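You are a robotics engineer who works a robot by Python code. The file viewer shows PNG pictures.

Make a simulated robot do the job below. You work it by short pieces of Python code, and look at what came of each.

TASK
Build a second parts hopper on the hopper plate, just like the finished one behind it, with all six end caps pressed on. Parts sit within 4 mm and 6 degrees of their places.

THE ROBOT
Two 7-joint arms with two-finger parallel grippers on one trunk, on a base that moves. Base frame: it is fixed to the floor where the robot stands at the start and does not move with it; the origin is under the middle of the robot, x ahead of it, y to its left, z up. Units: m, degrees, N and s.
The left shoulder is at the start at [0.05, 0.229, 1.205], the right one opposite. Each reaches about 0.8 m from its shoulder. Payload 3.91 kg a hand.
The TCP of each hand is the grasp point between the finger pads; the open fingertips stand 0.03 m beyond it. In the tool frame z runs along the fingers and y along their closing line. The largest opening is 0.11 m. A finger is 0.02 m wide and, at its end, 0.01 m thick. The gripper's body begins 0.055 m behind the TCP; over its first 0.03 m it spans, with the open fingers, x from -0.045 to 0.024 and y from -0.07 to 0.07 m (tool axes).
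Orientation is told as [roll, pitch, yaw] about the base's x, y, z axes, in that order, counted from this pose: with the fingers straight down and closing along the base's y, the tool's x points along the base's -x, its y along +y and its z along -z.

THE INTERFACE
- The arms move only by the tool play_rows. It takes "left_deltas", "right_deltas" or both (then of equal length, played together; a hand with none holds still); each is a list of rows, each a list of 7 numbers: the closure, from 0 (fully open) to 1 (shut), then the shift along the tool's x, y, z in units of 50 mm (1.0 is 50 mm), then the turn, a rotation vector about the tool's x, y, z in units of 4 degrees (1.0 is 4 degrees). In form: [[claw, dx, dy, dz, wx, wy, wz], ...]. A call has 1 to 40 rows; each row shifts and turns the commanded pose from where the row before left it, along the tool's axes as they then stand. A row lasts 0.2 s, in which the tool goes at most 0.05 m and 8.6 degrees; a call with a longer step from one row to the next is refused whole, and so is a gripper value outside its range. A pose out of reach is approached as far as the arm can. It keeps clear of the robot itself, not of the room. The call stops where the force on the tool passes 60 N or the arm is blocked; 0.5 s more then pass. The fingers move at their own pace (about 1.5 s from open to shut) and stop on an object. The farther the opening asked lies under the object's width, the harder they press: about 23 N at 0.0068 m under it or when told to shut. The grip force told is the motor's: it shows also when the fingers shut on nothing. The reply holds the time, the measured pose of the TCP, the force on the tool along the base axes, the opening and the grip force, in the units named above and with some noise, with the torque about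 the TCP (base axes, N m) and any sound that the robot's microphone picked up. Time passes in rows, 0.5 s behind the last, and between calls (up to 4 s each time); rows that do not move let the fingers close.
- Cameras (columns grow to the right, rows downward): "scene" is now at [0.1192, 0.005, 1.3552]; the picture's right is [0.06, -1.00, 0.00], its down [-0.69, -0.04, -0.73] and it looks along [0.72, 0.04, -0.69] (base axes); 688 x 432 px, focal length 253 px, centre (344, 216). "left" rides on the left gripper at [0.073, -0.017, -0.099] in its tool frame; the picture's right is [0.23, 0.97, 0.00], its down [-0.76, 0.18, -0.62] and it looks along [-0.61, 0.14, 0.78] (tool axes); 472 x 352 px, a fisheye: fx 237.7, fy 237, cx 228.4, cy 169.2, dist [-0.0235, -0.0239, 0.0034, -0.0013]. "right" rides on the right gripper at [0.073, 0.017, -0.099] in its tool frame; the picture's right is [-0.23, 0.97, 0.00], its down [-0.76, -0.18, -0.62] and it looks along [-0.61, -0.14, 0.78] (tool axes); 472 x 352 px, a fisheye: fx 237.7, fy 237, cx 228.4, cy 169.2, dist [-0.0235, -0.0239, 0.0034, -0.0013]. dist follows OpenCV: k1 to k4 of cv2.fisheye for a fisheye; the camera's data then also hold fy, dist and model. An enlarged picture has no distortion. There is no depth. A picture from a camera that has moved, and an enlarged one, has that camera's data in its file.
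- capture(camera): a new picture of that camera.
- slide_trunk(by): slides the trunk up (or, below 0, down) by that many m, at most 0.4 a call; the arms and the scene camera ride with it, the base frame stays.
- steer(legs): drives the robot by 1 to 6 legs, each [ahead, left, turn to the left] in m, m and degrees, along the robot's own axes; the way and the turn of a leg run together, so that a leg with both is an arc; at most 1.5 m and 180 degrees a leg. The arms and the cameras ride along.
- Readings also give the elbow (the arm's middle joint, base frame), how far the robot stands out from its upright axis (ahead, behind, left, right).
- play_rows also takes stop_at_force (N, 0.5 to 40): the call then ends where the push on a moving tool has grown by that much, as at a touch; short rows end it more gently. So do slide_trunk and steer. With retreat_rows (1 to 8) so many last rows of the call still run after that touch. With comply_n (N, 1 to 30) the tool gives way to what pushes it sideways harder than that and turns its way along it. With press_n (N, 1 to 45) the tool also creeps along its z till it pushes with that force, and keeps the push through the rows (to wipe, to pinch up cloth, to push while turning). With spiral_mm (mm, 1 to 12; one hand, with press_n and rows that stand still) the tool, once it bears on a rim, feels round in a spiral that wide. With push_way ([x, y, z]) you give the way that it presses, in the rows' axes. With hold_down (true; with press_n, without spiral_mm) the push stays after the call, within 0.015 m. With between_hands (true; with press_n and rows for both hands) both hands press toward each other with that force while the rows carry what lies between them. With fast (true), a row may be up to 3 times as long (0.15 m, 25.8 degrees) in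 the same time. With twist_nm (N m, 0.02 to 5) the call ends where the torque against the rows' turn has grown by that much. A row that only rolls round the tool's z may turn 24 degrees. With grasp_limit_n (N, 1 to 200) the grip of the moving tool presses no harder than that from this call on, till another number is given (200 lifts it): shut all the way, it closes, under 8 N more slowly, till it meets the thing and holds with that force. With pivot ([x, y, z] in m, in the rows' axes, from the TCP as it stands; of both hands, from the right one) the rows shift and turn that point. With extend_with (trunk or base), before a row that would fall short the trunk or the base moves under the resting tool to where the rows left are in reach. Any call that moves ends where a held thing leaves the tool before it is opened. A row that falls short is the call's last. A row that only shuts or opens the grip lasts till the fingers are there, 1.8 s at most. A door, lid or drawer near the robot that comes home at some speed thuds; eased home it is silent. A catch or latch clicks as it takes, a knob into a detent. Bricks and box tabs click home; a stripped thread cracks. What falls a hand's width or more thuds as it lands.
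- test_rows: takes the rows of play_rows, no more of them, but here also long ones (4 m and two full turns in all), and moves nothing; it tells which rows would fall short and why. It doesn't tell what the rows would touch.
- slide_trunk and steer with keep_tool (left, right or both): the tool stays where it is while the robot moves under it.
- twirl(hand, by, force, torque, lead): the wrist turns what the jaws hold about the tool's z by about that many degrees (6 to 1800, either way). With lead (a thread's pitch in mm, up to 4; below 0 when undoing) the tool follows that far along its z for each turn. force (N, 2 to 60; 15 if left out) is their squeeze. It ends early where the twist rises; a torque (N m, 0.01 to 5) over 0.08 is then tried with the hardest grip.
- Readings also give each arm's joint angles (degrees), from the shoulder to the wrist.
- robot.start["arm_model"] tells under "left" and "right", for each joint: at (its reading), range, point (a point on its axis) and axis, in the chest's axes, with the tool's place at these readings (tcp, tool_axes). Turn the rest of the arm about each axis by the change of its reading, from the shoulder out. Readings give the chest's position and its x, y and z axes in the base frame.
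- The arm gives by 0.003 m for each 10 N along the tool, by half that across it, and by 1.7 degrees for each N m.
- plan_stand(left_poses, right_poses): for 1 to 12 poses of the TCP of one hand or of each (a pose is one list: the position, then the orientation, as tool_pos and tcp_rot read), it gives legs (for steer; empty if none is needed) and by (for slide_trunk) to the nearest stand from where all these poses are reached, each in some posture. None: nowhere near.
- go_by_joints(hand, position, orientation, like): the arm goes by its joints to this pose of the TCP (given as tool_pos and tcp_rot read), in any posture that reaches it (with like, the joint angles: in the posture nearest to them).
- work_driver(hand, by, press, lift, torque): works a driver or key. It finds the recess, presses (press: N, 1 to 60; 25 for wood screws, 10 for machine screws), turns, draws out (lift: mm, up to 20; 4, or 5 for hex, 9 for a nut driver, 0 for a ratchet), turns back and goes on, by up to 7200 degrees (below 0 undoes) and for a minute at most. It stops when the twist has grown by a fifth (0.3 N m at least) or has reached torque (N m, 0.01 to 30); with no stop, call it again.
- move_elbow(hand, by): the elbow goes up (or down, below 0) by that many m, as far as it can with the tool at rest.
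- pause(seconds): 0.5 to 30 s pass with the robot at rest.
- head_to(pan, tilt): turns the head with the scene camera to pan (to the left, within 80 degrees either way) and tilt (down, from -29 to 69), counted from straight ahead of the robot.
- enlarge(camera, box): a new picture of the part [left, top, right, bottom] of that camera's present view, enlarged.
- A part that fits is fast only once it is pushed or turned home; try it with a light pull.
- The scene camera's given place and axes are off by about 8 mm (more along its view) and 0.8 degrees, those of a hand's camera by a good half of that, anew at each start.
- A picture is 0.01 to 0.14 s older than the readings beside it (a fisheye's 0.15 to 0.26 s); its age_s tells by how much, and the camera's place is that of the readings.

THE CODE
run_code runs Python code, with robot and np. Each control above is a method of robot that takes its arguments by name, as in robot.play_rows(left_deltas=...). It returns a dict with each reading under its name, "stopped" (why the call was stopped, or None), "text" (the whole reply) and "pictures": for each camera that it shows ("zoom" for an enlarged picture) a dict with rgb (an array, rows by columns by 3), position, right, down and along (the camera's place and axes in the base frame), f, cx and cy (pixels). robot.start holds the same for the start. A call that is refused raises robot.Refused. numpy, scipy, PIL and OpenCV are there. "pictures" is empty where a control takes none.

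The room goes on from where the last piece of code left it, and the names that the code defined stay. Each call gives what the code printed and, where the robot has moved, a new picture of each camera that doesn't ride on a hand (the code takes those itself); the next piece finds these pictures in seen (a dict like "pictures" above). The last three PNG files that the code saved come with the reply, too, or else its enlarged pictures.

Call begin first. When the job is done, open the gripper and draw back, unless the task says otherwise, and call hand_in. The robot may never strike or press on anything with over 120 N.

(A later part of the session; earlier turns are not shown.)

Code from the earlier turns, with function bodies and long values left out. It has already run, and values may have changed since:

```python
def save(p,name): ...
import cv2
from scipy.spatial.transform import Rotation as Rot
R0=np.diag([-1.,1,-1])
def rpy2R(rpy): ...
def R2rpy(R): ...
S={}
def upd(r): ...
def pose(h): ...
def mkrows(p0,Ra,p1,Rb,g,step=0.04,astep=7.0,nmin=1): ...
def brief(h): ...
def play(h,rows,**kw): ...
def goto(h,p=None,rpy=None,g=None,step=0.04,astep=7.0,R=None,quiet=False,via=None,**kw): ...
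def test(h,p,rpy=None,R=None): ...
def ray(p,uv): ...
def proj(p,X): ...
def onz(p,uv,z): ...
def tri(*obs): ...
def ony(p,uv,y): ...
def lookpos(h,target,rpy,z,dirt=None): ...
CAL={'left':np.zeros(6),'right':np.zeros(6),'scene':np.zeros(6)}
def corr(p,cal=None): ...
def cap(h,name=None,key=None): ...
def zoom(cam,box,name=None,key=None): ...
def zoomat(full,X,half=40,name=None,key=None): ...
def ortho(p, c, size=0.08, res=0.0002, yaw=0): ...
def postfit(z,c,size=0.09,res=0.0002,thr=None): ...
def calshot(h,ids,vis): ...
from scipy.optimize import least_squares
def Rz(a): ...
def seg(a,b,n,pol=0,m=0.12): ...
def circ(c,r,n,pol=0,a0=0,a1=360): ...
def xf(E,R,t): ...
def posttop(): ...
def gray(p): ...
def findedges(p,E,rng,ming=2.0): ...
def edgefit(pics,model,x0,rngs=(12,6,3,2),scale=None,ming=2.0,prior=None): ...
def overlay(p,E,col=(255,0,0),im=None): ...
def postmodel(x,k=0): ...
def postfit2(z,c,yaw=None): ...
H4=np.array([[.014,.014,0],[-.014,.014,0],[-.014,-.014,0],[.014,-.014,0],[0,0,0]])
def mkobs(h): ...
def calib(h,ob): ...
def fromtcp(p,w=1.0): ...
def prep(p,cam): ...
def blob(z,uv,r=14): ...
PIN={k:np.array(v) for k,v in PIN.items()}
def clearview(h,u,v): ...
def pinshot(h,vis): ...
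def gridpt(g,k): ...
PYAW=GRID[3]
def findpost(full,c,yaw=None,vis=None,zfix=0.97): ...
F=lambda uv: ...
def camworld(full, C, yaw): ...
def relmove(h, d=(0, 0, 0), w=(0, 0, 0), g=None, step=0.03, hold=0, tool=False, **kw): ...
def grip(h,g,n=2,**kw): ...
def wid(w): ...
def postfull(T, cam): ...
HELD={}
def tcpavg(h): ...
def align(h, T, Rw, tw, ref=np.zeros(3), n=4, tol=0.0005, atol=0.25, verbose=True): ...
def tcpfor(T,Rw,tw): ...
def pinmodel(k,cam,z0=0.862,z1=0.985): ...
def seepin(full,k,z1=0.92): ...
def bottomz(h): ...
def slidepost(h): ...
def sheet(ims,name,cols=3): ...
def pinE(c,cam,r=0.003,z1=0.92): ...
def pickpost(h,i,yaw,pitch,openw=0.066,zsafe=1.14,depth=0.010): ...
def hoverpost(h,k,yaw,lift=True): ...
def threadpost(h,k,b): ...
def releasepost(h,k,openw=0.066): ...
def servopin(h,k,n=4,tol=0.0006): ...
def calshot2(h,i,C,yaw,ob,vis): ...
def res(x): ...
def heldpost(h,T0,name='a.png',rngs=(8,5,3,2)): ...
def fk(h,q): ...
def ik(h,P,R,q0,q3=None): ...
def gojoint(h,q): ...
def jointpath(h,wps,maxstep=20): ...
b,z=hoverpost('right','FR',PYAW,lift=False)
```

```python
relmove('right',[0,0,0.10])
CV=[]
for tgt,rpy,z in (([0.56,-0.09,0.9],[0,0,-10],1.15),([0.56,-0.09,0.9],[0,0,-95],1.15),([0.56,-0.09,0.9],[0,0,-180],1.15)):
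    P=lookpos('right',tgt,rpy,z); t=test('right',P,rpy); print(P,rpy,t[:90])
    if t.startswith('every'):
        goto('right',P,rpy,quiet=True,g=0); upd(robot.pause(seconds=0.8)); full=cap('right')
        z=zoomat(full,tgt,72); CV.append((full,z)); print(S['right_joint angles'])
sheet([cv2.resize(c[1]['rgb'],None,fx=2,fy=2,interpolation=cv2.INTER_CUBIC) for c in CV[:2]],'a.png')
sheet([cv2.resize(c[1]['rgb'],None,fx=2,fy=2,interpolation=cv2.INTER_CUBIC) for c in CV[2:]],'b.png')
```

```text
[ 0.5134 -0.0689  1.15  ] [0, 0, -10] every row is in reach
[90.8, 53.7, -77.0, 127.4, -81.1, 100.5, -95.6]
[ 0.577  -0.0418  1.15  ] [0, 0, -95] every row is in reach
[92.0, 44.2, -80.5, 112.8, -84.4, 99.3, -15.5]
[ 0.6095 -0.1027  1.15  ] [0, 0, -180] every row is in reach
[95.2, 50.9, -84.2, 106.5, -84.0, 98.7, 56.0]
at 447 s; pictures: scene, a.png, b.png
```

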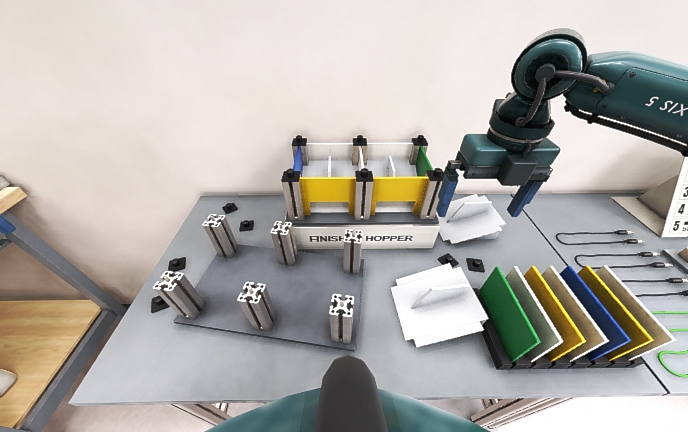

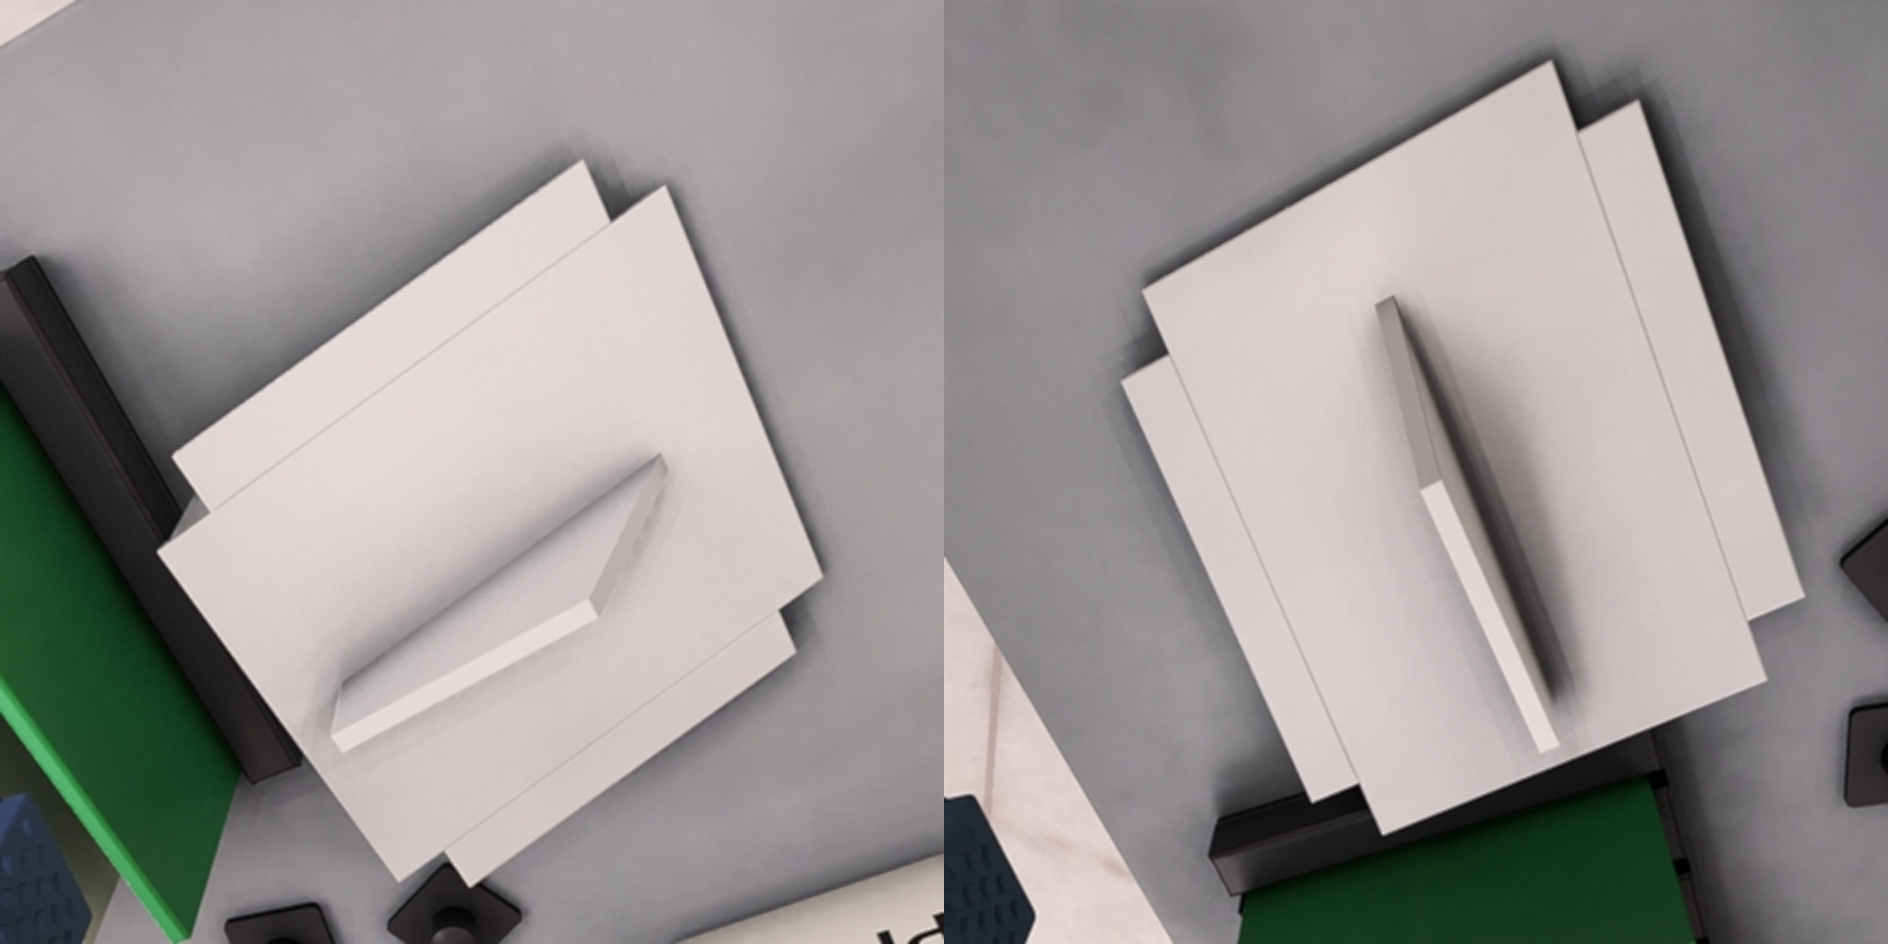

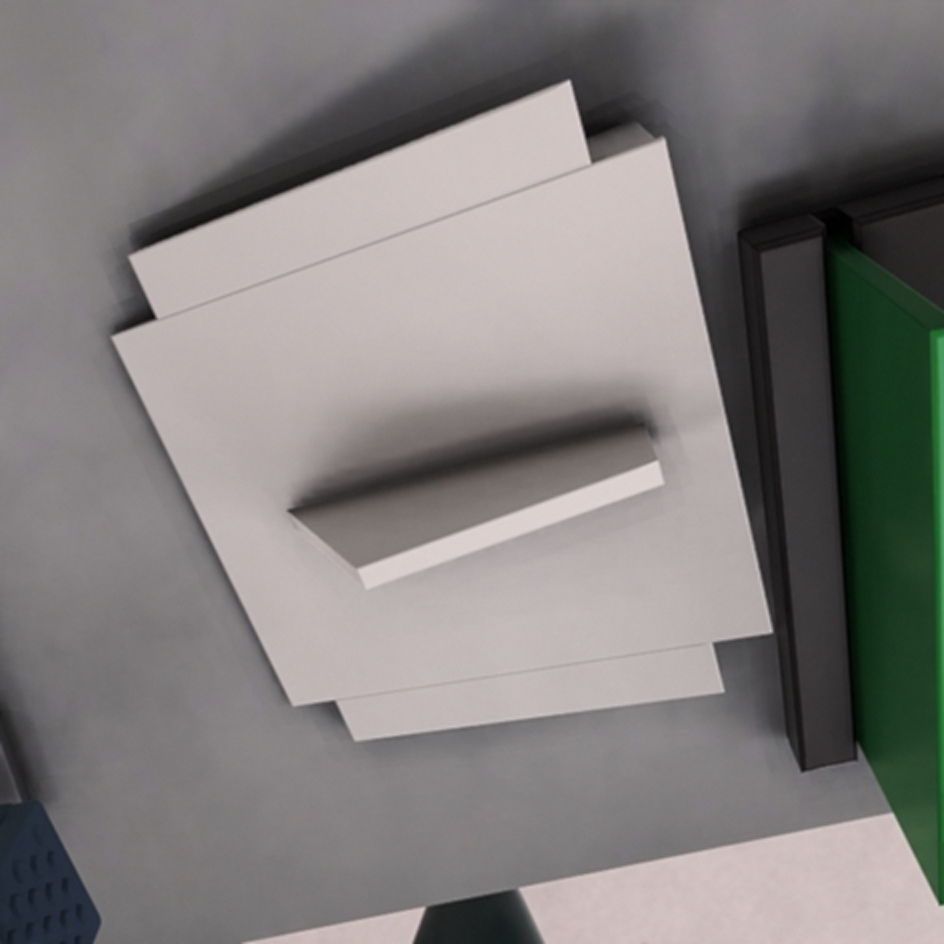

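```python
A,B,Cc=[c[1] for c in CV]
cor={'lowN':((666,186),(1143,291),(294,706)),'lowF':((823,576),(1551,60),(111,336)),'hiN':((157,551),(1383,835),(773,632)),'hiF':((399,882),(1767,680),(665,137)),
'wNl':((582,159),(1121,381),(356,741)),'wNh':((172,456),(1311,803),(724,692)),'wFl':((797,652),(1639,99),(129,256)),'wFh':((470,887),(1805,597),(570,80)),
'fNl':((591,599),(1421,490),(367,589)),'fFl':((597,616),(1440,480),(359,569)),'fNh':((332,735),(1540,753),(663,483)),'fFh':((343,752),(1559,745),(658,461))}
X={}
h2=lambda uv,o=0:((uv[0]-o-0.5)/2,(uv[1]-0.5)/2)
for k,(a,b,c) in cor.items():
    X[k],e=tri((A,h2(a)),(B,h2(b,944)),(Cc,h2(c))); 
c0=np.mean([X[k] for k in('lowN','lowF','hiN','hiF')],0); d=(X['hiN']+X['hiF']-X['lowN']-X['lowF']); yaw=np.degrees(np.arctan2(d[1],d[0])); c0[2]=0.85
print(c0,yaw)
for k in X: print(k,np.round(Rz(yaw).T@(X[k]-c0)*1000,1))
print('finbase',Rz(yaw).T@(tri((A,h2((660,454))),(B,h2((1376,305),944)))[0]-c0)*1000)
```

```text
[ 0.5752 -0.0824  0.85  ] -83.4156181715996
lowN [-79.9 -62.9   3.4]
lowF [-80.2  62.9   2.6]
hiN [ 80.1 -63.   64.4]
hiF [80.  63.  64.6]
wNl [-62.9 -80.4   8.9]
wNh [ 62.9 -80.2  58.2]
wFl [-63.2  80.1   9.6]
wFh [62.9 80.1 58.4]
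fNl [-20.1  -2.8  90.8]
fFl [-19.9   2.5  90.1]
fNh [59.7 -2.9 90.8]
fFh [59.8  2.8 91.1]
finbase [-49.9777  -2.6728  15.024 ]
at 447 s; pictures: none, as the robot has not moved
```

```python
def paneltop(x,L=None,t=None):
    L=x[4] if L is None else L; t=x[5] if t is None else t
    E=np.vstack([seg([-L/2,-t/2,0],[L/2,-t/2,0],30,0,.03),seg([L/2,t/2,0],[-L/2,t/2,0],30,0,.03),seg([L/2,-t/2,0],[L/2,t/2,0],4,0,.25),seg([-L/2,t/2,0],[-L/2,-t/2,0],4,0,.25)])
    return xf(E,Rz(x[3]),x[:3])
PVW=[]
for P,rpy in (([0.50,-0.225,1.10],[0,0,0]),([0.55,-0.225,1.10],[0,0,-180]),([0.535,-0.20,1.10],[0,0,-90])):
    t=test('right',P,rpy); print(P,rpy,t[:90])
    if t.startswith('every'):
        goto('right',P,rpy,quiet=True,g=0); upd(robot.pause(seconds=0.8)); full=cap('right')
        z=zoomat(full,[0.533,-0.222,0.973],85); PVW.append((full,z))
ims=[]
for y in (-0.204,-0.2415):
    x,q=edgefit([p[1] for p in PVW],lambda x,k:paneltop(x),[0.532,y,0.973,0,0.15,0.006],rngs=(10,5,3,2),ming=3); print(x,q)
    ims+=[overlay(p[1],paneltop(x)) for p in PVW]
sheet(ims,'a.png')
```

```text
[0.5, -0.225, 1.1] [0, 0, 0] every row is in reach
[0.55, -0.225, 1.1] [0, 0, -180] right hand would fall short: row 5, 6, 7, 8, 9, 10, 11, 12, 13, 14, 15, 16, 17, 18, 19, 20
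[0.535, -0.2, 1.1] [0, 0, -90] every row is in reach
[ 0.5328 -0.2034  0.9716  0.7503  0.1522  0.0047] {'inl': 0.81, 'med': 0.2}
[ 0.5334 -0.2409  0.9711  0.716   0.1519  0.0062] {'inl': 0.96, 'med': 0.1}
at 457 s; pictures: scene, a.png
```

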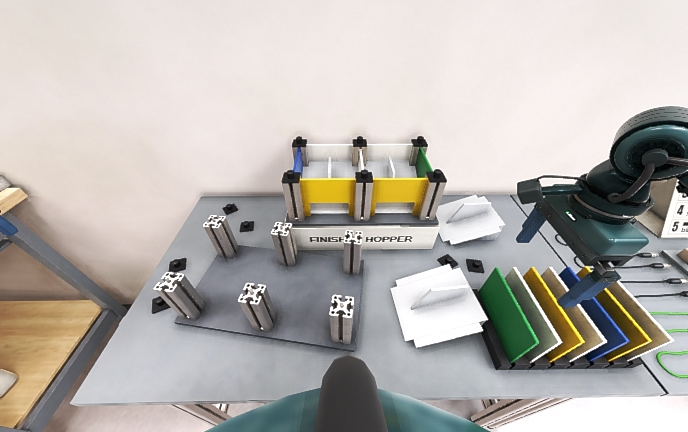

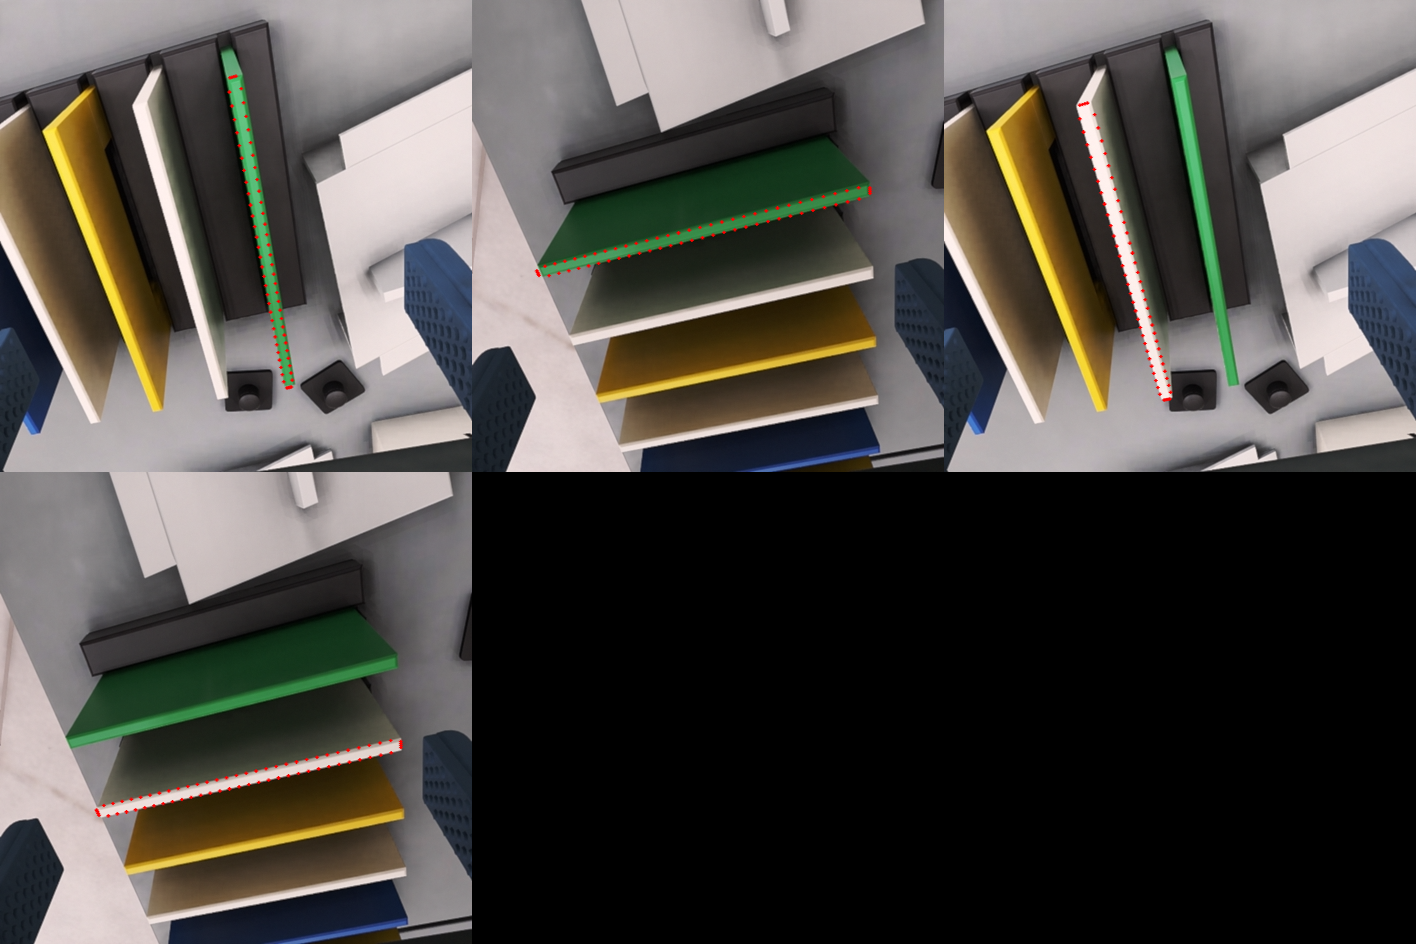

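```python
ZT=0.982
PP={k:np.r_[PIN[k][:2],ZT,PYAW] for k in PIN}
def visible(h,full,X,closed=False):
    u,v=proj(full,X)[0]; d=np.linalg.norm(X-full['position']); r=237*0.024/d
    if h=='left': u=2*228.4-u
    if v<r*0.8 or np.hypot(u-232,v-176)>235-r: return False
    vmax=215-(u-70)*0.13-r
    if v>vmax: return False
    if closed: return not(185-r<u<285+r and v>115-r)
    return not((u<165+r and v>135-r+max(0,(135-u))*1.0) or (u>305-r and v>100-r+max(0,u-345)*1.0))
def postobs(h,full,ks,closed=False,vis=None,minq=0.55):
    out=[]
    for k in ks:
        if not visible(h,full,PP[k][:3],closed): continue
        z=zoomat(full,PP[k][:3],half=max(24,min(70,int(237*0.04/np.linalg.norm(PP[k][:3]-full['position'])))))
        x,q=edgefit([z],lambda x,_:postmodel([x[0],x[1],ZT,x[2]]),PP[k][[0,1,3]],rngs=(14,7,4),ming=6)
        x,q=edgefit([z],postmodel,[x[0],x[1],ZT,x[2]],rngs=(3,2,2),ming=6)
        good=q['inl']>minq and np.linalg.norm(x[:3]-PP[k][:3])<0.005
        if vis is not None: vis.append(cv2.resize(overlay(z,postmodel(x),(255,0,0) if good else (0,0,255)),(314,314)))
        if good: out.append((k,z,proj(z,H4@Rz(x[3]).T+x[:3]),x))
    return out
def shiftcam(p,P0,d):
    # move camera rigidly with the hand: translation d[:3], rotation d[3:] about P0
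    Rr=Rot.from_rotvec(d[3:]).as_matrix(); q=dict(p)
    q['position']=P0+d[:3]+Rr@(p['position']-P0)
    for n in('right','down','along'): q[n]=Rr@p[n]
    return q
def obsres(ob,P0,d,pp):
    r=[]
    for k,z,uv,_ in ob:
        q=shiftcam(z,P0,d); X=H4@Rz(pp[k][3]).T+pp[k][:3]
        e=(proj(q,X)-uv)*np.linalg.norm(X[4]-q['position'])/z['f']*1000
        r+= [e[4]/0.08,(e[:4]-e[4]).ravel()/0.12]
    r+=[d[:3]/0.0006,d[3:]/np.radians(0.13)]
    return np.concatenate(r)
SV=[]; vis=[]
def surveyshot(h,P,rpy):
    t=test(h,P,rpy); print(h,P,rpy,t[:80])
    if not t.startswith('every'): return
    goto(h,P,rpy,quiet=True,g=0); upd(robot.pause(seconds=0.8)); full=cap(h)
    ob=postobs(h,full,PP,vis=vis); print([(o[0],np.round((o[3][:3]-PP[o[0]][:3])*1000,1)) for o in ob]); SV.append((full['tcp'][0],ob))
goto('right',[0.56,-0.1,1.2],[0,0,-40],quiet=True)
surveyshot('right',[0.56,0.17,1.2],[0,0,-8])
surveyshot('right',[0.60,0.22,1.2],[0,0,-98])
surveyshot('right',[0.62,0.17,1.2],[0,0,-188])
goto('right',[0.50,-0.22,1.18],[0,0,-20],quiet=True)
surveyshot('left',[0.63,0.33,1.2],[0,0,82])
surveyshot('left',[0.66,0.35,1.2],[0,0,172])
surveyshot('left',[0.58,0.36,1.2],[0,0,-8])
surveyshot('left',[0.58,0.28,1.27],[0,0,-8])
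goto('left',[0.45,0.55,1.22],[0,0,60],quiet=True)
sheet(vis,'a.png',6)
```

```text
right [0.56, 0.17, 1.2] [0, 0, -8] every row is in reach
[('FM', array([0.4, 0.1, 1. ])), ('FR', array([-0.2,  0.2,  1. ])), ('BL', array([-0.3, -1.9,  1.6])), ('BR', array([-1.1, -0.5,  0.7]))]
right [0.6, 0.22, 1.2] [0, 0, -98] every row is in reach
[('FM', array([0.8, 0. , 0.2])), ('FR', array([ 0.2, -0.1,  0.6])), ('BM', array([ 0.5, -0.4,  0.8]))]
right [0.62, 0.17, 1.2] [0, 0, -188] every row is in reach
[('FL', array([ 1. , -1.4, -0.4])), ('FR', array([-0.2, -0.6, -0.3])), ('BL', array([ 0.5, -2. , -0.8])), ('BM', array([ 0.3, -0.9, -0.4]))]
left [0.63, 0.33, 1.2] [0, 0, 82] every row is in reach
[('FL', array([-0.2, -0.6,  0.6])), ('FM', array([-0.2,  0.3,  0.2])), ('BM', array([-0.6,  0.3,  0.5]))]
left [0.66, 0.35, 1.2] [0, 0, 172] every row is in reach
[('FM', array([0.8, 1.3, 0.7])), ('BL', array([ 0.2, -0.3,  0.8])), ('BM', array([0.5, 1.4, 0.9])), ('BR', array([-0.6,  0.8,  0.3]))]
left [0.58, 0.36, 1.2] [0, 0, -8] left hand would fall short: row 19, 20, 21, 22, 23 (row 19: joint 3, 7 at its en
left [0.58, 0.28, 1.27] [0, 0, -8] left hand would fall short: row 19, 20, 21, 22, 23 (row 19: joint 3, 7 at its en
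at 485 s; pictures: scene, a.png
```

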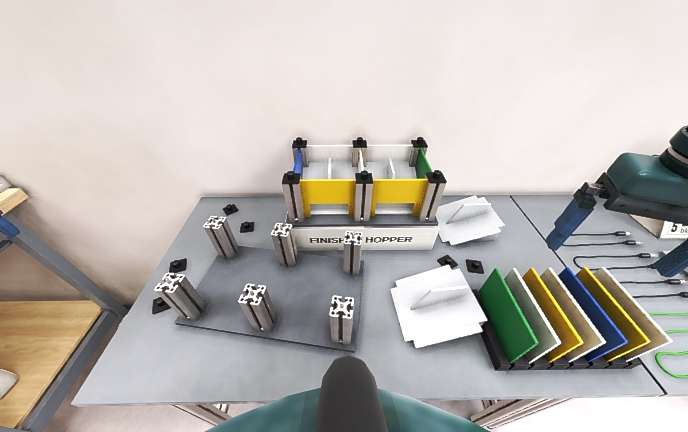

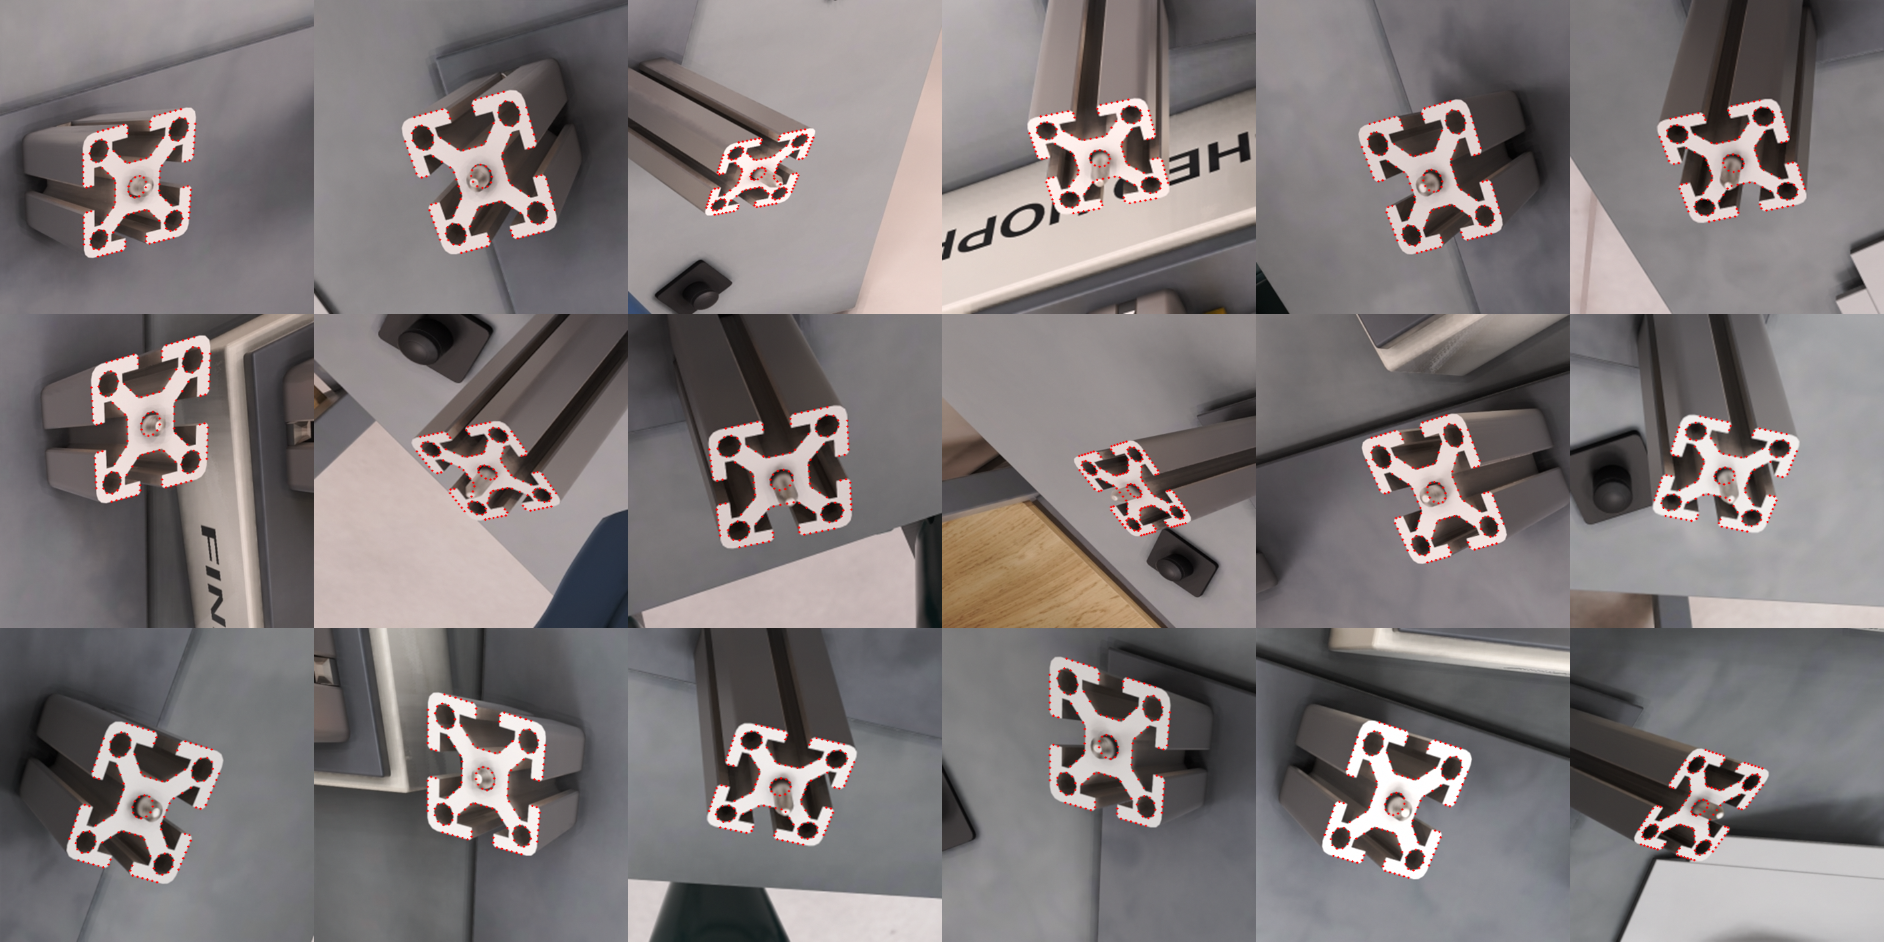

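```python
KS=list(PP)
def unpack(x): return {k:np.r_[x[1+3*i],x[2+3*i],x[0],x[3+3*i]] for i,k in enumerate(KS)}
def res(x):
    pp=unpack(x); return np.concatenate([obsres(ob,P0,x[19+6*j:25+6*j],pp) for j,(P0,ob) in enumerate(SV)])
x0=np.r_[ZT,np.concatenate([PP[k][[0,1,3]] for k in KS]),np.zeros(6*len(SV))]
s=least_squares(res,x0,x_scale='jac'); PP=unpack(s.x); print('rms',s.fun.std())
for k in KS: print(k,PP[k],(PP[k][:2]-PIN[k][:2])*1000)
print(np.c_[s.x[19:].reshape(-1,6)[:,:3]*1000,np.degrees(s.x[19:].reshape(-1,6)[:,3:])])
BAYS={'right':('FR','BR'),'mid':('FM','BM'),'left':('FL','BL'),'backR':('BM','BR'),'backL':('BL','BM'),'frontR':('FM','FR'),'frontL':('FL','FM')}
def bay(n):
    a,b=[PP[k] for k in BAYS[n]]; d=b[:2]-a[:2]; return (a[:3]+b[:3])/2,np.degrees(np.arctan2(d[1],d[0])),np.linalg.norm(d)
for n in BAYS: print(n,bay(n))
ZT=PP['FL'][2]
RACK={n:np.array([0.533,-0.2034-0.0375*i,0.9712]) for i,n in enumerate(['green','white1','yellow1','white2','blue','yellow2','white3'])}
PL,PTH,PH=0.1518,0.006,0.116
def lookpanel(h,n,vis=None):
    full=cap(h); c=RACK[n]
    z=zoomat(full,c,78)
    x,q=edgefit([z],lambda x,k:paneltop([x[0],x[1],c[2],x[2]],x[3],PTH),[c[0],c[1],0.73,PL],rngs=(10,5,3,2),ming=3)
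    print('  panel',n,x,q)
    if vis is not None: vis+=[full['rgb'],overlay(z,paneltop([x[0],x[1],c[2],x[2]],x[3],PTH))]
    return np.array([x[0],x[1],c[2]]),x[2],full,q
h='right'
goto(h,RACK['green']+[-0.02,0,0.12],[0,0,0.7],g=wid(0.022)); relmove(h,hold=2)
vis=[]; C,a,full,q=lookpanel(h,'green',vis); sheet(vis,'a.png')
```

```text
rms 0.2680845162030401
FL [ 0.566   0.4591  0.9824 -8.221 ] [ 0.5417 -0.6541]
FM [ 0.5412  0.2914  0.9824 -8.555 ] [0.452  0.1782]
FR [ 0.516   0.1229  0.9824 -8.173 ] [-0.0596  0.1172]
BL [ 0.7339  0.4336  0.9824 -8.3345] [ 0.0539 -1.4436]
BM [ 0.7092  0.2666  0.9824 -8.4218] [ 0.1071 -0.0097]
BR [ 0.6834  0.0977  0.9824 -8.646 ] [-1.1002 -0.3743]
[[ 0.1013  0.204  -0.3891 -0.0427  0.0152  0.0157]
 [-0.2162  0.1513 -0.2419  0.0314  0.0396  0.0614]
 [ 0.0205  0.6104  0.5095  0.0604  0.0197  0.0791]
 [ 0.4829 -0.0136  0.2638 -0.067  -0.0526 -0.0641]
 [-0.3885 -0.9522 -0.1424 -0.0621 -0.0319 -0.0514]]
right (array([0.5997, 0.1103, 0.9824]), np.float64(-8.546938880818573), np.float64(0.16922259115287538))
mid (array([0.6252, 0.279 , 0.9824]), np.float64(-8.410795861656503), np.float64(0.1698659771813829))
left (array([0.6499, 0.4463, 0.9824]), np.float64(-8.618672506544643), np.float64(0.1698136870931371))
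backR (array([0.6963, 0.1821, 0.9824]), np.float64(-98.71417812078364), np.float64(0.17082131769372744))
backL (array([0.7216, 0.3501, 0.9824]), np.float64(-98.38387278759058), np.float64(0.1688553799127418))
frontR (array([0.5286, 0.2071, 0.9824]), np.float64(-98.49842352384562), np.float64(0.17041702547118356))
frontL (array([0.5536, 0.3752, 0.9824]), np.float64(-98.4020270264958), np.float64(0.16947146835769467))
right t 487.0 p [0.5132, -0.2038, 1.0921] r [-0.3, 0.4, 1.3] F [-0.3, -0.1, 0.1] T [-0.04, -0.01, 0.0] w 0.0217 gf 0.0 stop None
  panel green [ 0.5327 -0.2031  1.5568  0.1514] {'inl': 0.49, 'med': 0.3}
at 488 s; pictures: scene, a.png
```

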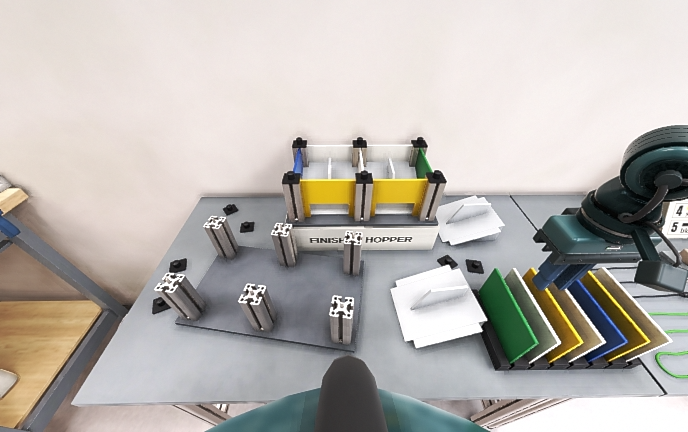

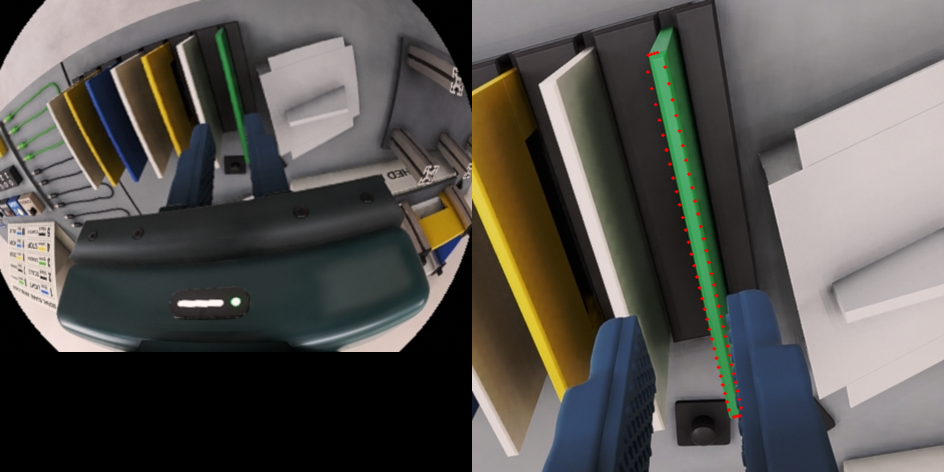

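```python
def pickpanel(h,n,yaw=0.73):
    goto(h,RACK[n]+[-0.02,0,0.12],[0,0,yaw],g=wid(0.022),quiet=True); relmove(h,hold=2)
    full=cap(h); c=RACK[n]; z=zoomat(full,c,78)
    x,q=edgefit([z],lambda x,k:paneltop([x[0],x[1],c[2],0.73],x[2],PTH),[c[0],c[1],PL],rngs=(8,4,3,2),ming=3)
    print('  panel',n,x,q); assert np.linalg.norm(x[:2]-c[:2])<0.003
    C=np.array([x[0],x[1],c[2]]); im=overlay(z,paneltop([x[0],x[1],c[2],0.73],x[2],PTH))
    P,Rt=full['tcp']; w=np.degrees(Rot.from_matrix(rpy2R([0,0,yaw])@Rt.T).as_rotvec())
    relmove(h,C+[0,0,0.04]-P,w if np.linalg.norm(w)>0.3 else (0,0,0),step=0.02,hold=2)
    P,Rt=cap(h)['tcp']; e=C-[0,0,0.006]-P; print('  e',e*1000)
    relmove(h,[e[0],e[1],0],hold=1)
    r=relmove(h,[0,0,e[2]],step=0.005,stop_at_force=4); brief(h); assert not r['stopped']
    grip(h,1.0,1); upd(robot.pause(seconds=0.5)); brief(h)
    P,Rt=cap(h)['tcp']; t=Rt.T@(C-P); print('  top centre in tool',t*1000,'tool tilt',R2rpy(Rt))
    r=relmove(h,[0,0,0.035],step=0.005,stop_at_force=8); brief(h); assert not r['stopped']
    relmove(h,[0,0,0.125],step=0.025,hold=2); brief(h)
    t[1]=0.00035
    return (R0.T.copy(),t),im
T,im=pickpanel('right','green')
full=cap('right'); z=zoom('right',[160,0,300,140]); z2=zoom('right',[170,90,290,210])
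sheet([im,full['rgb'],z['rgb'],z2['rgb']],'a.png',4)
```

```text
panel green [ 0.533  -0.2023  0.1516] {'inl': 0.9, 'med': 0.14}
  e [ -0.8997  -0.2012 -44.8448]
right t 493.1 p [0.5331, -0.2016, 0.9671] r [0.3, -0.1, 0.7] F [0.7, 0.3, -0.1] T [0.01, -0.01, 0.02] w 0.0217 gf 0.1 stop None
right t 493.9 p [0.533, -0.2017, 0.9672] r [0.3, -0.1, 0.7] F [0.0, 0.1, 0.6] T [-0.01, 0.02, 0.02] w 0.0058 gf 23.2 stop None
right t 494.4 p [0.533, -0.2017, 0.9672] r [0.3, -0.1, 0.7] F [0.0, 0.2, 0.6] T [0.0, -0.02, -0.01] w 0.0055 gf 23.2 stop None
  top centre in tool [ 0.0938 -0.5014 -5.1577] tool tilt [ 0.253  -0.148   0.7224]
right t 496.4 p [0.5321, -0.2027, 1.0012] r [0.3, -0.1, 0.7] F [-0.7, 0.0, 0.0] T [-0.03, -0.02, 0.0] w 0.0055 gf 22.9 stop None
right t 497.9 p [0.5321, -0.2032, 1.1252] r [0.3, 0.0, 0.7] F [-0.3, 0.4, -0.7] T [0.0, 0.01, -0.01] w 0.0055 gf 23.0 stop None
at 498 s; pictures: scene, a.png
```

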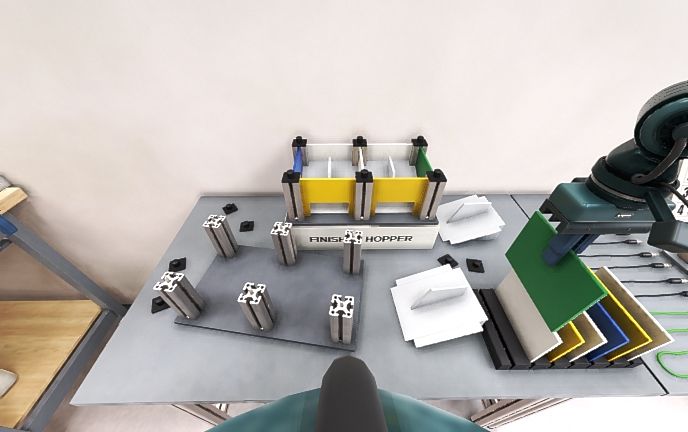

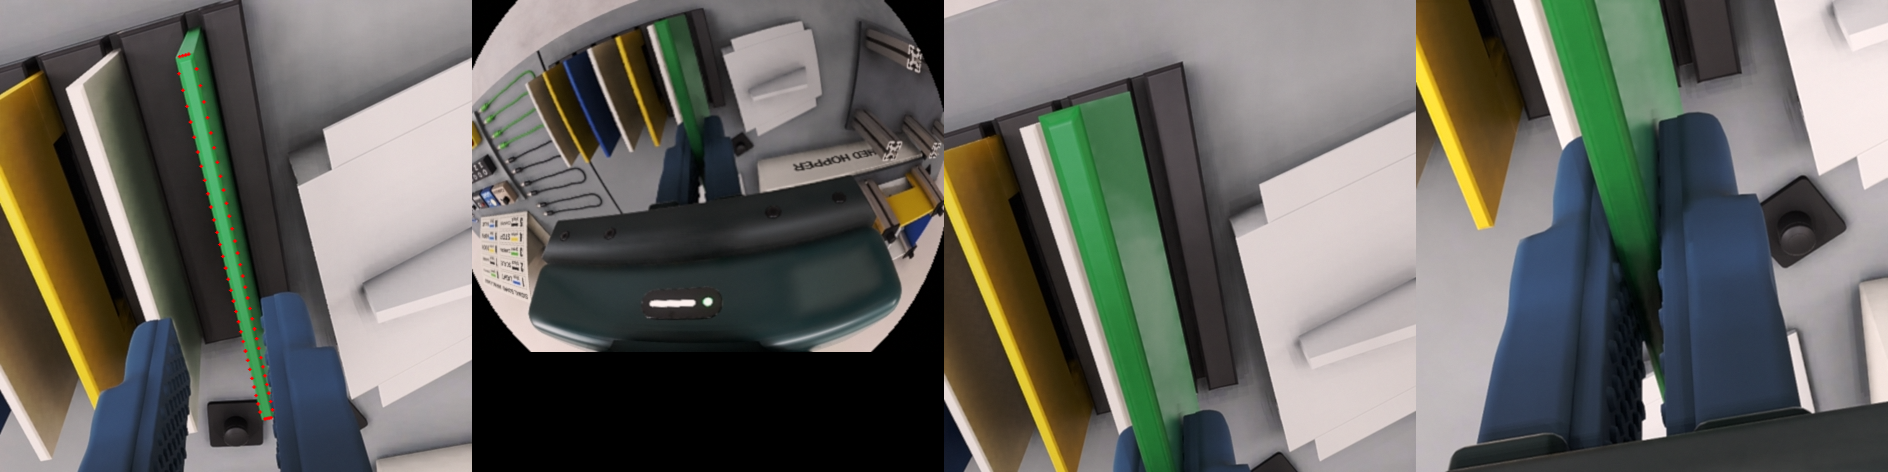

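```python
def panelE(T,s,H=None,notch=False):
    H=PH if H is None else H; L=PL; t=PTH; b=0.0003
    E=[seg([-L/2,-s*(t/2-b),-b],[-0.022,-s*(t/2-b),-b],30,0,.03),seg([-L/2,-t/2,-b],[-L/2,t/2,-b],8,0,.2),seg([-L/2,s*t/2,-0.003],[-L/2,s*t/2,-H],14,0,.05)]
    E.append(seg([-L/2,s*t/2,-H],[-L/2+0.022 if notch else 0.0,s*t/2,-H],24,0,.06))
    return xf(np.vstack(E),*T)
def heldpanel(h,T0,notch=False,name='a.png'):
    full=cap(h); P,R=full['tcp']; s=1 if h=='right' else -1
    z=zoom(h,[165,0,290,125])
    Rp=R@T0[0]; tp=P+R@T0[1]
    mk=lambda x:(Rp@Rot.from_rotvec(x[3:]).as_matrix(),tp+Rp@x[:3])
    x,q=edgefit([z],lambda x,k:panelE(mk(x),s,notch=notch),np.zeros(6),rngs=(8,5,3,2),ming=3,prior=lambda x:np.array([x[2]/0.0003,x[4]/np.radians(0.4),x[0]/0.001]))
    Rw,tw=mk(x); T=(R.T@Rw,R.T@(tw-P))
    print('held: top in tool mm',T[1]*1000,'bottom',(T[1]+T[0]@[0,0,-PH])*1000,'rot in tool deg',np.degrees(Rot.from_matrix(R0@T[0]).as_rotvec()),q)
    if name: sheet([cv2.resize(overlay(z,panelE((Rw,tw),s,notch=notch)),None,fx=1.5,fy=1.5)],name)
    return T
T=heldpanel('right',T); HELD['right']=T
# scene camera calibration from the seated posts
sc=cap('scene'); ob=[]; vis=[]
for k in PP:
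    z=zoomat(sc,PP[k][:3],36); 
    best=None
    for dx in (-0.012,-0.006,0,0.006,0.012):
      for dy in (-0.012,-0.006,0,0.006,0.012):
        x,q=edgefit([z],lambda x,_:postmodel([x[0],x[1],ZT,PP[k][3]]),PP[k][:2]+[dx,dy],rngs=(8,4,2),ming=8)
        if best is None or q['inl']>best[1]['inl']: best=(x,q)
    x,q=best; print(k,(x-PP[k][:2])*1000,q); vis.append(overlay(z,postmodel([x[0],x[1],ZT,PP[k][3]])))
    ob.append((k,z,proj(z,[x[0],x[1],ZT])[0]))
sheet(vis,'b.png')
```

```text
held: top in tool mm [-0.243  -0.1226 -5.1577] bottom [  0.012    0.3437 110.8411] rot in tool deg [ 0.2302  0.1262 -0.126 ] {'inl': 1.03, 'med': 0.03}
FL [ 0.6463 10.7656] {'inl': 0.47, 'med': 0.41}
FM [-0.4624  5.0494] {'inl': 0.47, 'med': 0.4}
FR [-1.4879 -0.5287] {'inl': 0.44, 'med': 0.38}
BL [5.0951 9.3428] {'inl': 0.63, 'med': 0.43}
BM [4.0196 4.0049] {'inl': 0.65, 'med': 0.42}
BR [ 2.8975 -1.1339] {'inl': 0.63, 'med': 0.48}
at 498 s; pictures: a.png, b.png
```

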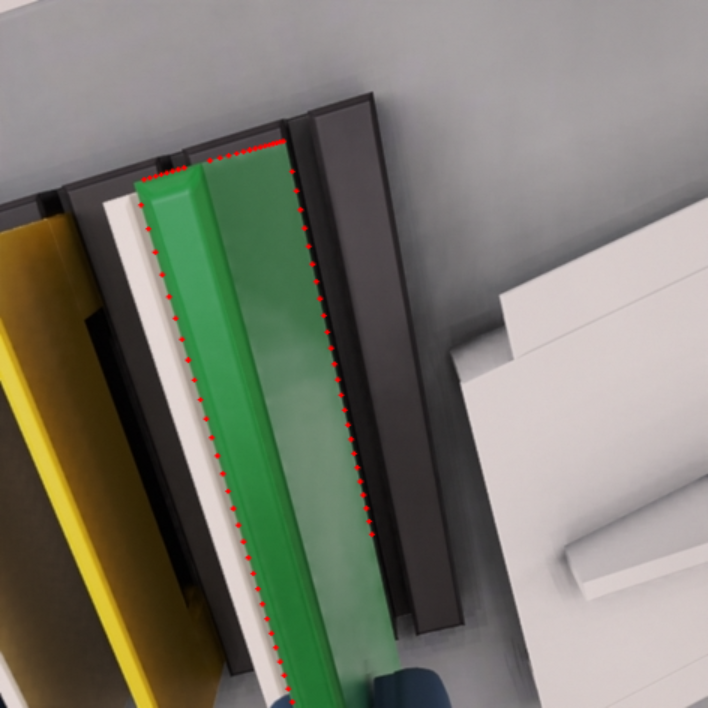

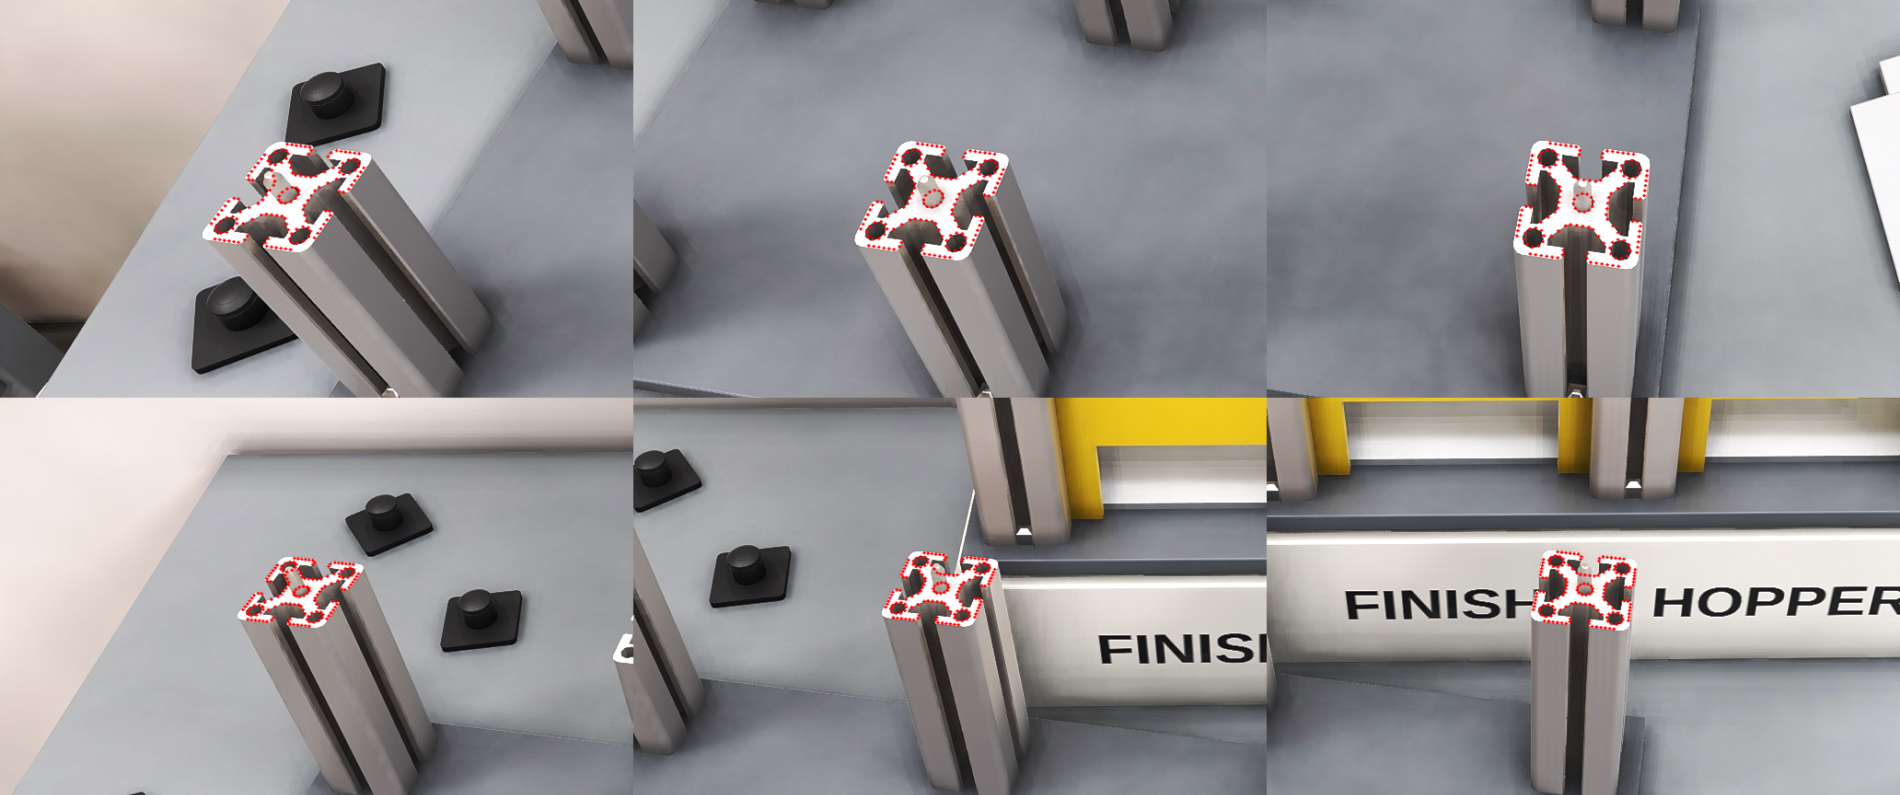

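```python
def res(c): return np.concatenate([proj(corr(z,c),PP[k][:3])[0]-uv for k,z,uv in ob]+[c[:3]/0.01*0.3,c[3:]/0.015*0.3])
s=least_squares(res,np.zeros(6),x_scale='jac'); print(s.x[:3]*1000,np.degrees(s.x[3:]),s.fun[:12]); CAL['scene']=s.x
def panelbox(T,L=None,H=None):
    L=PL if L is None else L; H=PH if H is None else H
    return xf(np.vstack([seg([-L/2,0,0],[L/2,0,0],20),seg([-L/2,0,-H],[L/2,0,-H],20),seg([-L/2,0,0],[-L/2,0,-H],14),seg([L/2,0,0],[L/2,0,-H],14)]),*T)
def heldworld(h,tcp=None):
    P,R=pose(h) if tcp is None else tcp; T=HELD[h]; return R@T[0],P+R@T[1]
sc=cap('scene'); Rw,tw=heldworld('right'); z=zoomat(sc,tw-[0,0,0.06],70)
off=Rw@[0,0.003,0]
x,q=edgefit([z],lambda x,k:panelbox((Rw,tw+off+Rw@[x[0],0,x[1]]),x[2],x[3]),[0,0,PL,PH],rngs=(20,10,5,3),ming=3); print(x,q)
save(dict(rgb=overlay(z,panelbox((Rw,tw+off+Rw@[x[0],0,x[1]]),x[2],x[3]))),'a.png')
```

```text
[-2.2527  6.3551 14.4065] [ 0.2937  0.1624 -0.133 ] [-0.22    0.2055  0.193   0.0086 -0.2034 -0.1025  0.1537 -0.1553  0.1827 -0.0062 -0.0414  0.032 ]
[-0.0025  0.0055  0.1542  0.1202] {'inl': 0.87, 'med': 0.08}
at 498 s; pictures: a.png
```

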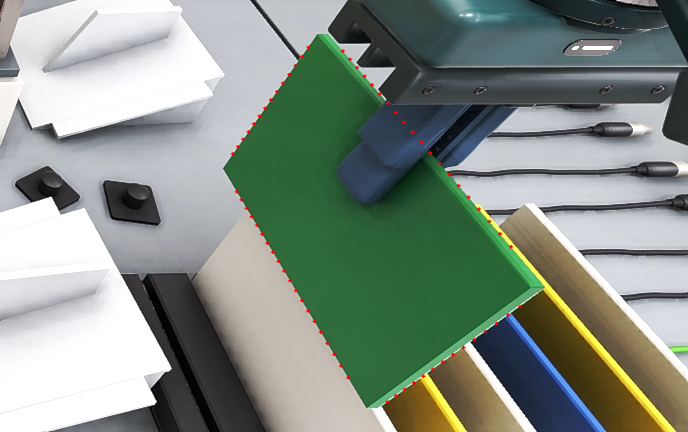

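```python
PH=0.115
def locate(h,ks=None,vis=None,closed=True):
    full=cap(h); P0,Rr=full['tcp']
    ob=postobs(h,full,ks or KS,closed,vis)
    if not ob: return P0,Rr,full,[],0
    s=least_squares(lambda d:obsres(ob,P0,d,PP),np.zeros(6),x_scale='jac',loss='soft_l1'); d=s.x
    return P0+d[:3],Rot.from_rotvec(d[3:]).as_matrix()@Rr,shiftcam(full,P0,d),[o[0] for o in ob],round(float(s.fun.std()),2)
def servopart(h,Rw,tw,ref,n=6,tol=0.0003,atol=0.2,ks=None,ztol=0.0015):
    T=HELD[h]
    for i in range(n+1):
        vis=[]; P,R,full,used,rms=locate(h,ks,vis)
        Rc=R@T[0]; cur=P+R@T[1]+Rc@ref; e=tw+Rw@ref-cur; w=Rot.from_matrix(Rw@Rc.T).as_rotvec()
        print('  err (part axes) mm',np.round(Rw.T@e*1000,2),'deg',np.round(np.degrees(Rw.T@w),2),used,rms)
        wd=np.degrees(abs(Rw.T@w).max())
        if i==n or (np.hypot(*e[:2])<tol and abs(e[2])<ztol and wd<atol): break
        w=w*(0 if wd<atol else 0.8)
        g=1.0 if np.linalg.norm(e[:2])>0.002 else 0.75
        d=np.r_[g*e[:2],e[2] if abs(e[2])>0.0008 else 0]-(Rot.from_rotvec(w).as_matrix()-np.eye(3))@(cur-P)
        relmove(h,d,np.degrees(w),hold=3)
    return cur,e,full,vis
def hoverpanel(h,n,flip=False,gap=0.005):
    c,yaw,dist=bay(n); Rw=Rz(yaw+(180 if flip else 0)); tw=np.r_[c[:2],ZT+gap+PH]
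    P,R=tcpfor(HELD[h],Rw,tw); up=np.array([0,0,0.025])
    t=test(h,P+up,R=R); print(P,R2rpy(R),t[:200]); assert t.startswith('every')
    goto(h,P+up,R=R,step=0.025,astep=5,quiet=True); relmove(h,hold=2)
    servopart(h,Rw,tw+up*0.6,np.array([0,0,-PH]),n=1)
    cur,e,full,vis=servopart(h,Rw,tw,np.array([0,0,-PH]))
    z=zoom(h,[185,0,285,80]); sheet([full['rgb'],z['rgb']]+vis,'a.png',5)
    return cur
goto('right',[0.56,-0.05,1.14],step=0.03)
cur=hoverpanel('right','right')
```

```text
right t 499.6 p [0.5615, -0.0476, 1.1412] r [0.3, -0.1, 0.6] F [-0.5, -0.5, -0.9] T [-0.01, 0.0, 0.02] w 0.0055 gf 23.0 stop None
[0.5995 0.1104 1.0973] [-0.2303 -0.1259 -8.4207] every row is in reach
  err (part axes) mm [-0.25  1.89 -9.23] deg [0.01 0.21 0.16] ['BM'] 0.22
  err (part axes) mm [ 0.36  1.2  -0.18] deg [ 0.09 -0.29  0.12] ['BM'] 0.31
  err (part axes) mm [  0.36   1.19 -15.17] deg [ 0.09 -0.29  0.13] ['BM'] 0.31
  err (part axes) mm [-0.56 -0.07  0.8 ] deg [ 0.01  0.15 -0.02] ['BM'] 0.26
  err (part axes) mm [-0.84  0.18  0.79] deg [0.01 0.15 0.01] ['BM'] 0.21
  err (part axes) mm [0.18 0.18 0.58] deg [-0.06  0.21  0.08] ['BM'] 0.56
  err (part axes) mm [0.28 0.11 0.78] deg [-0.04  0.19  0.08] ['BM'] 0.52
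  err (part axes) mm [0.28 0.15 0.73] deg [-0.05  0.2   0.08] ['BM'] 0.54
  err (part axes) mm [0.25 0.17 0.75] deg [-0.04  0.2   0.07] ['BM'] 0.53
at 508 s; pictures: scene, a.png
```

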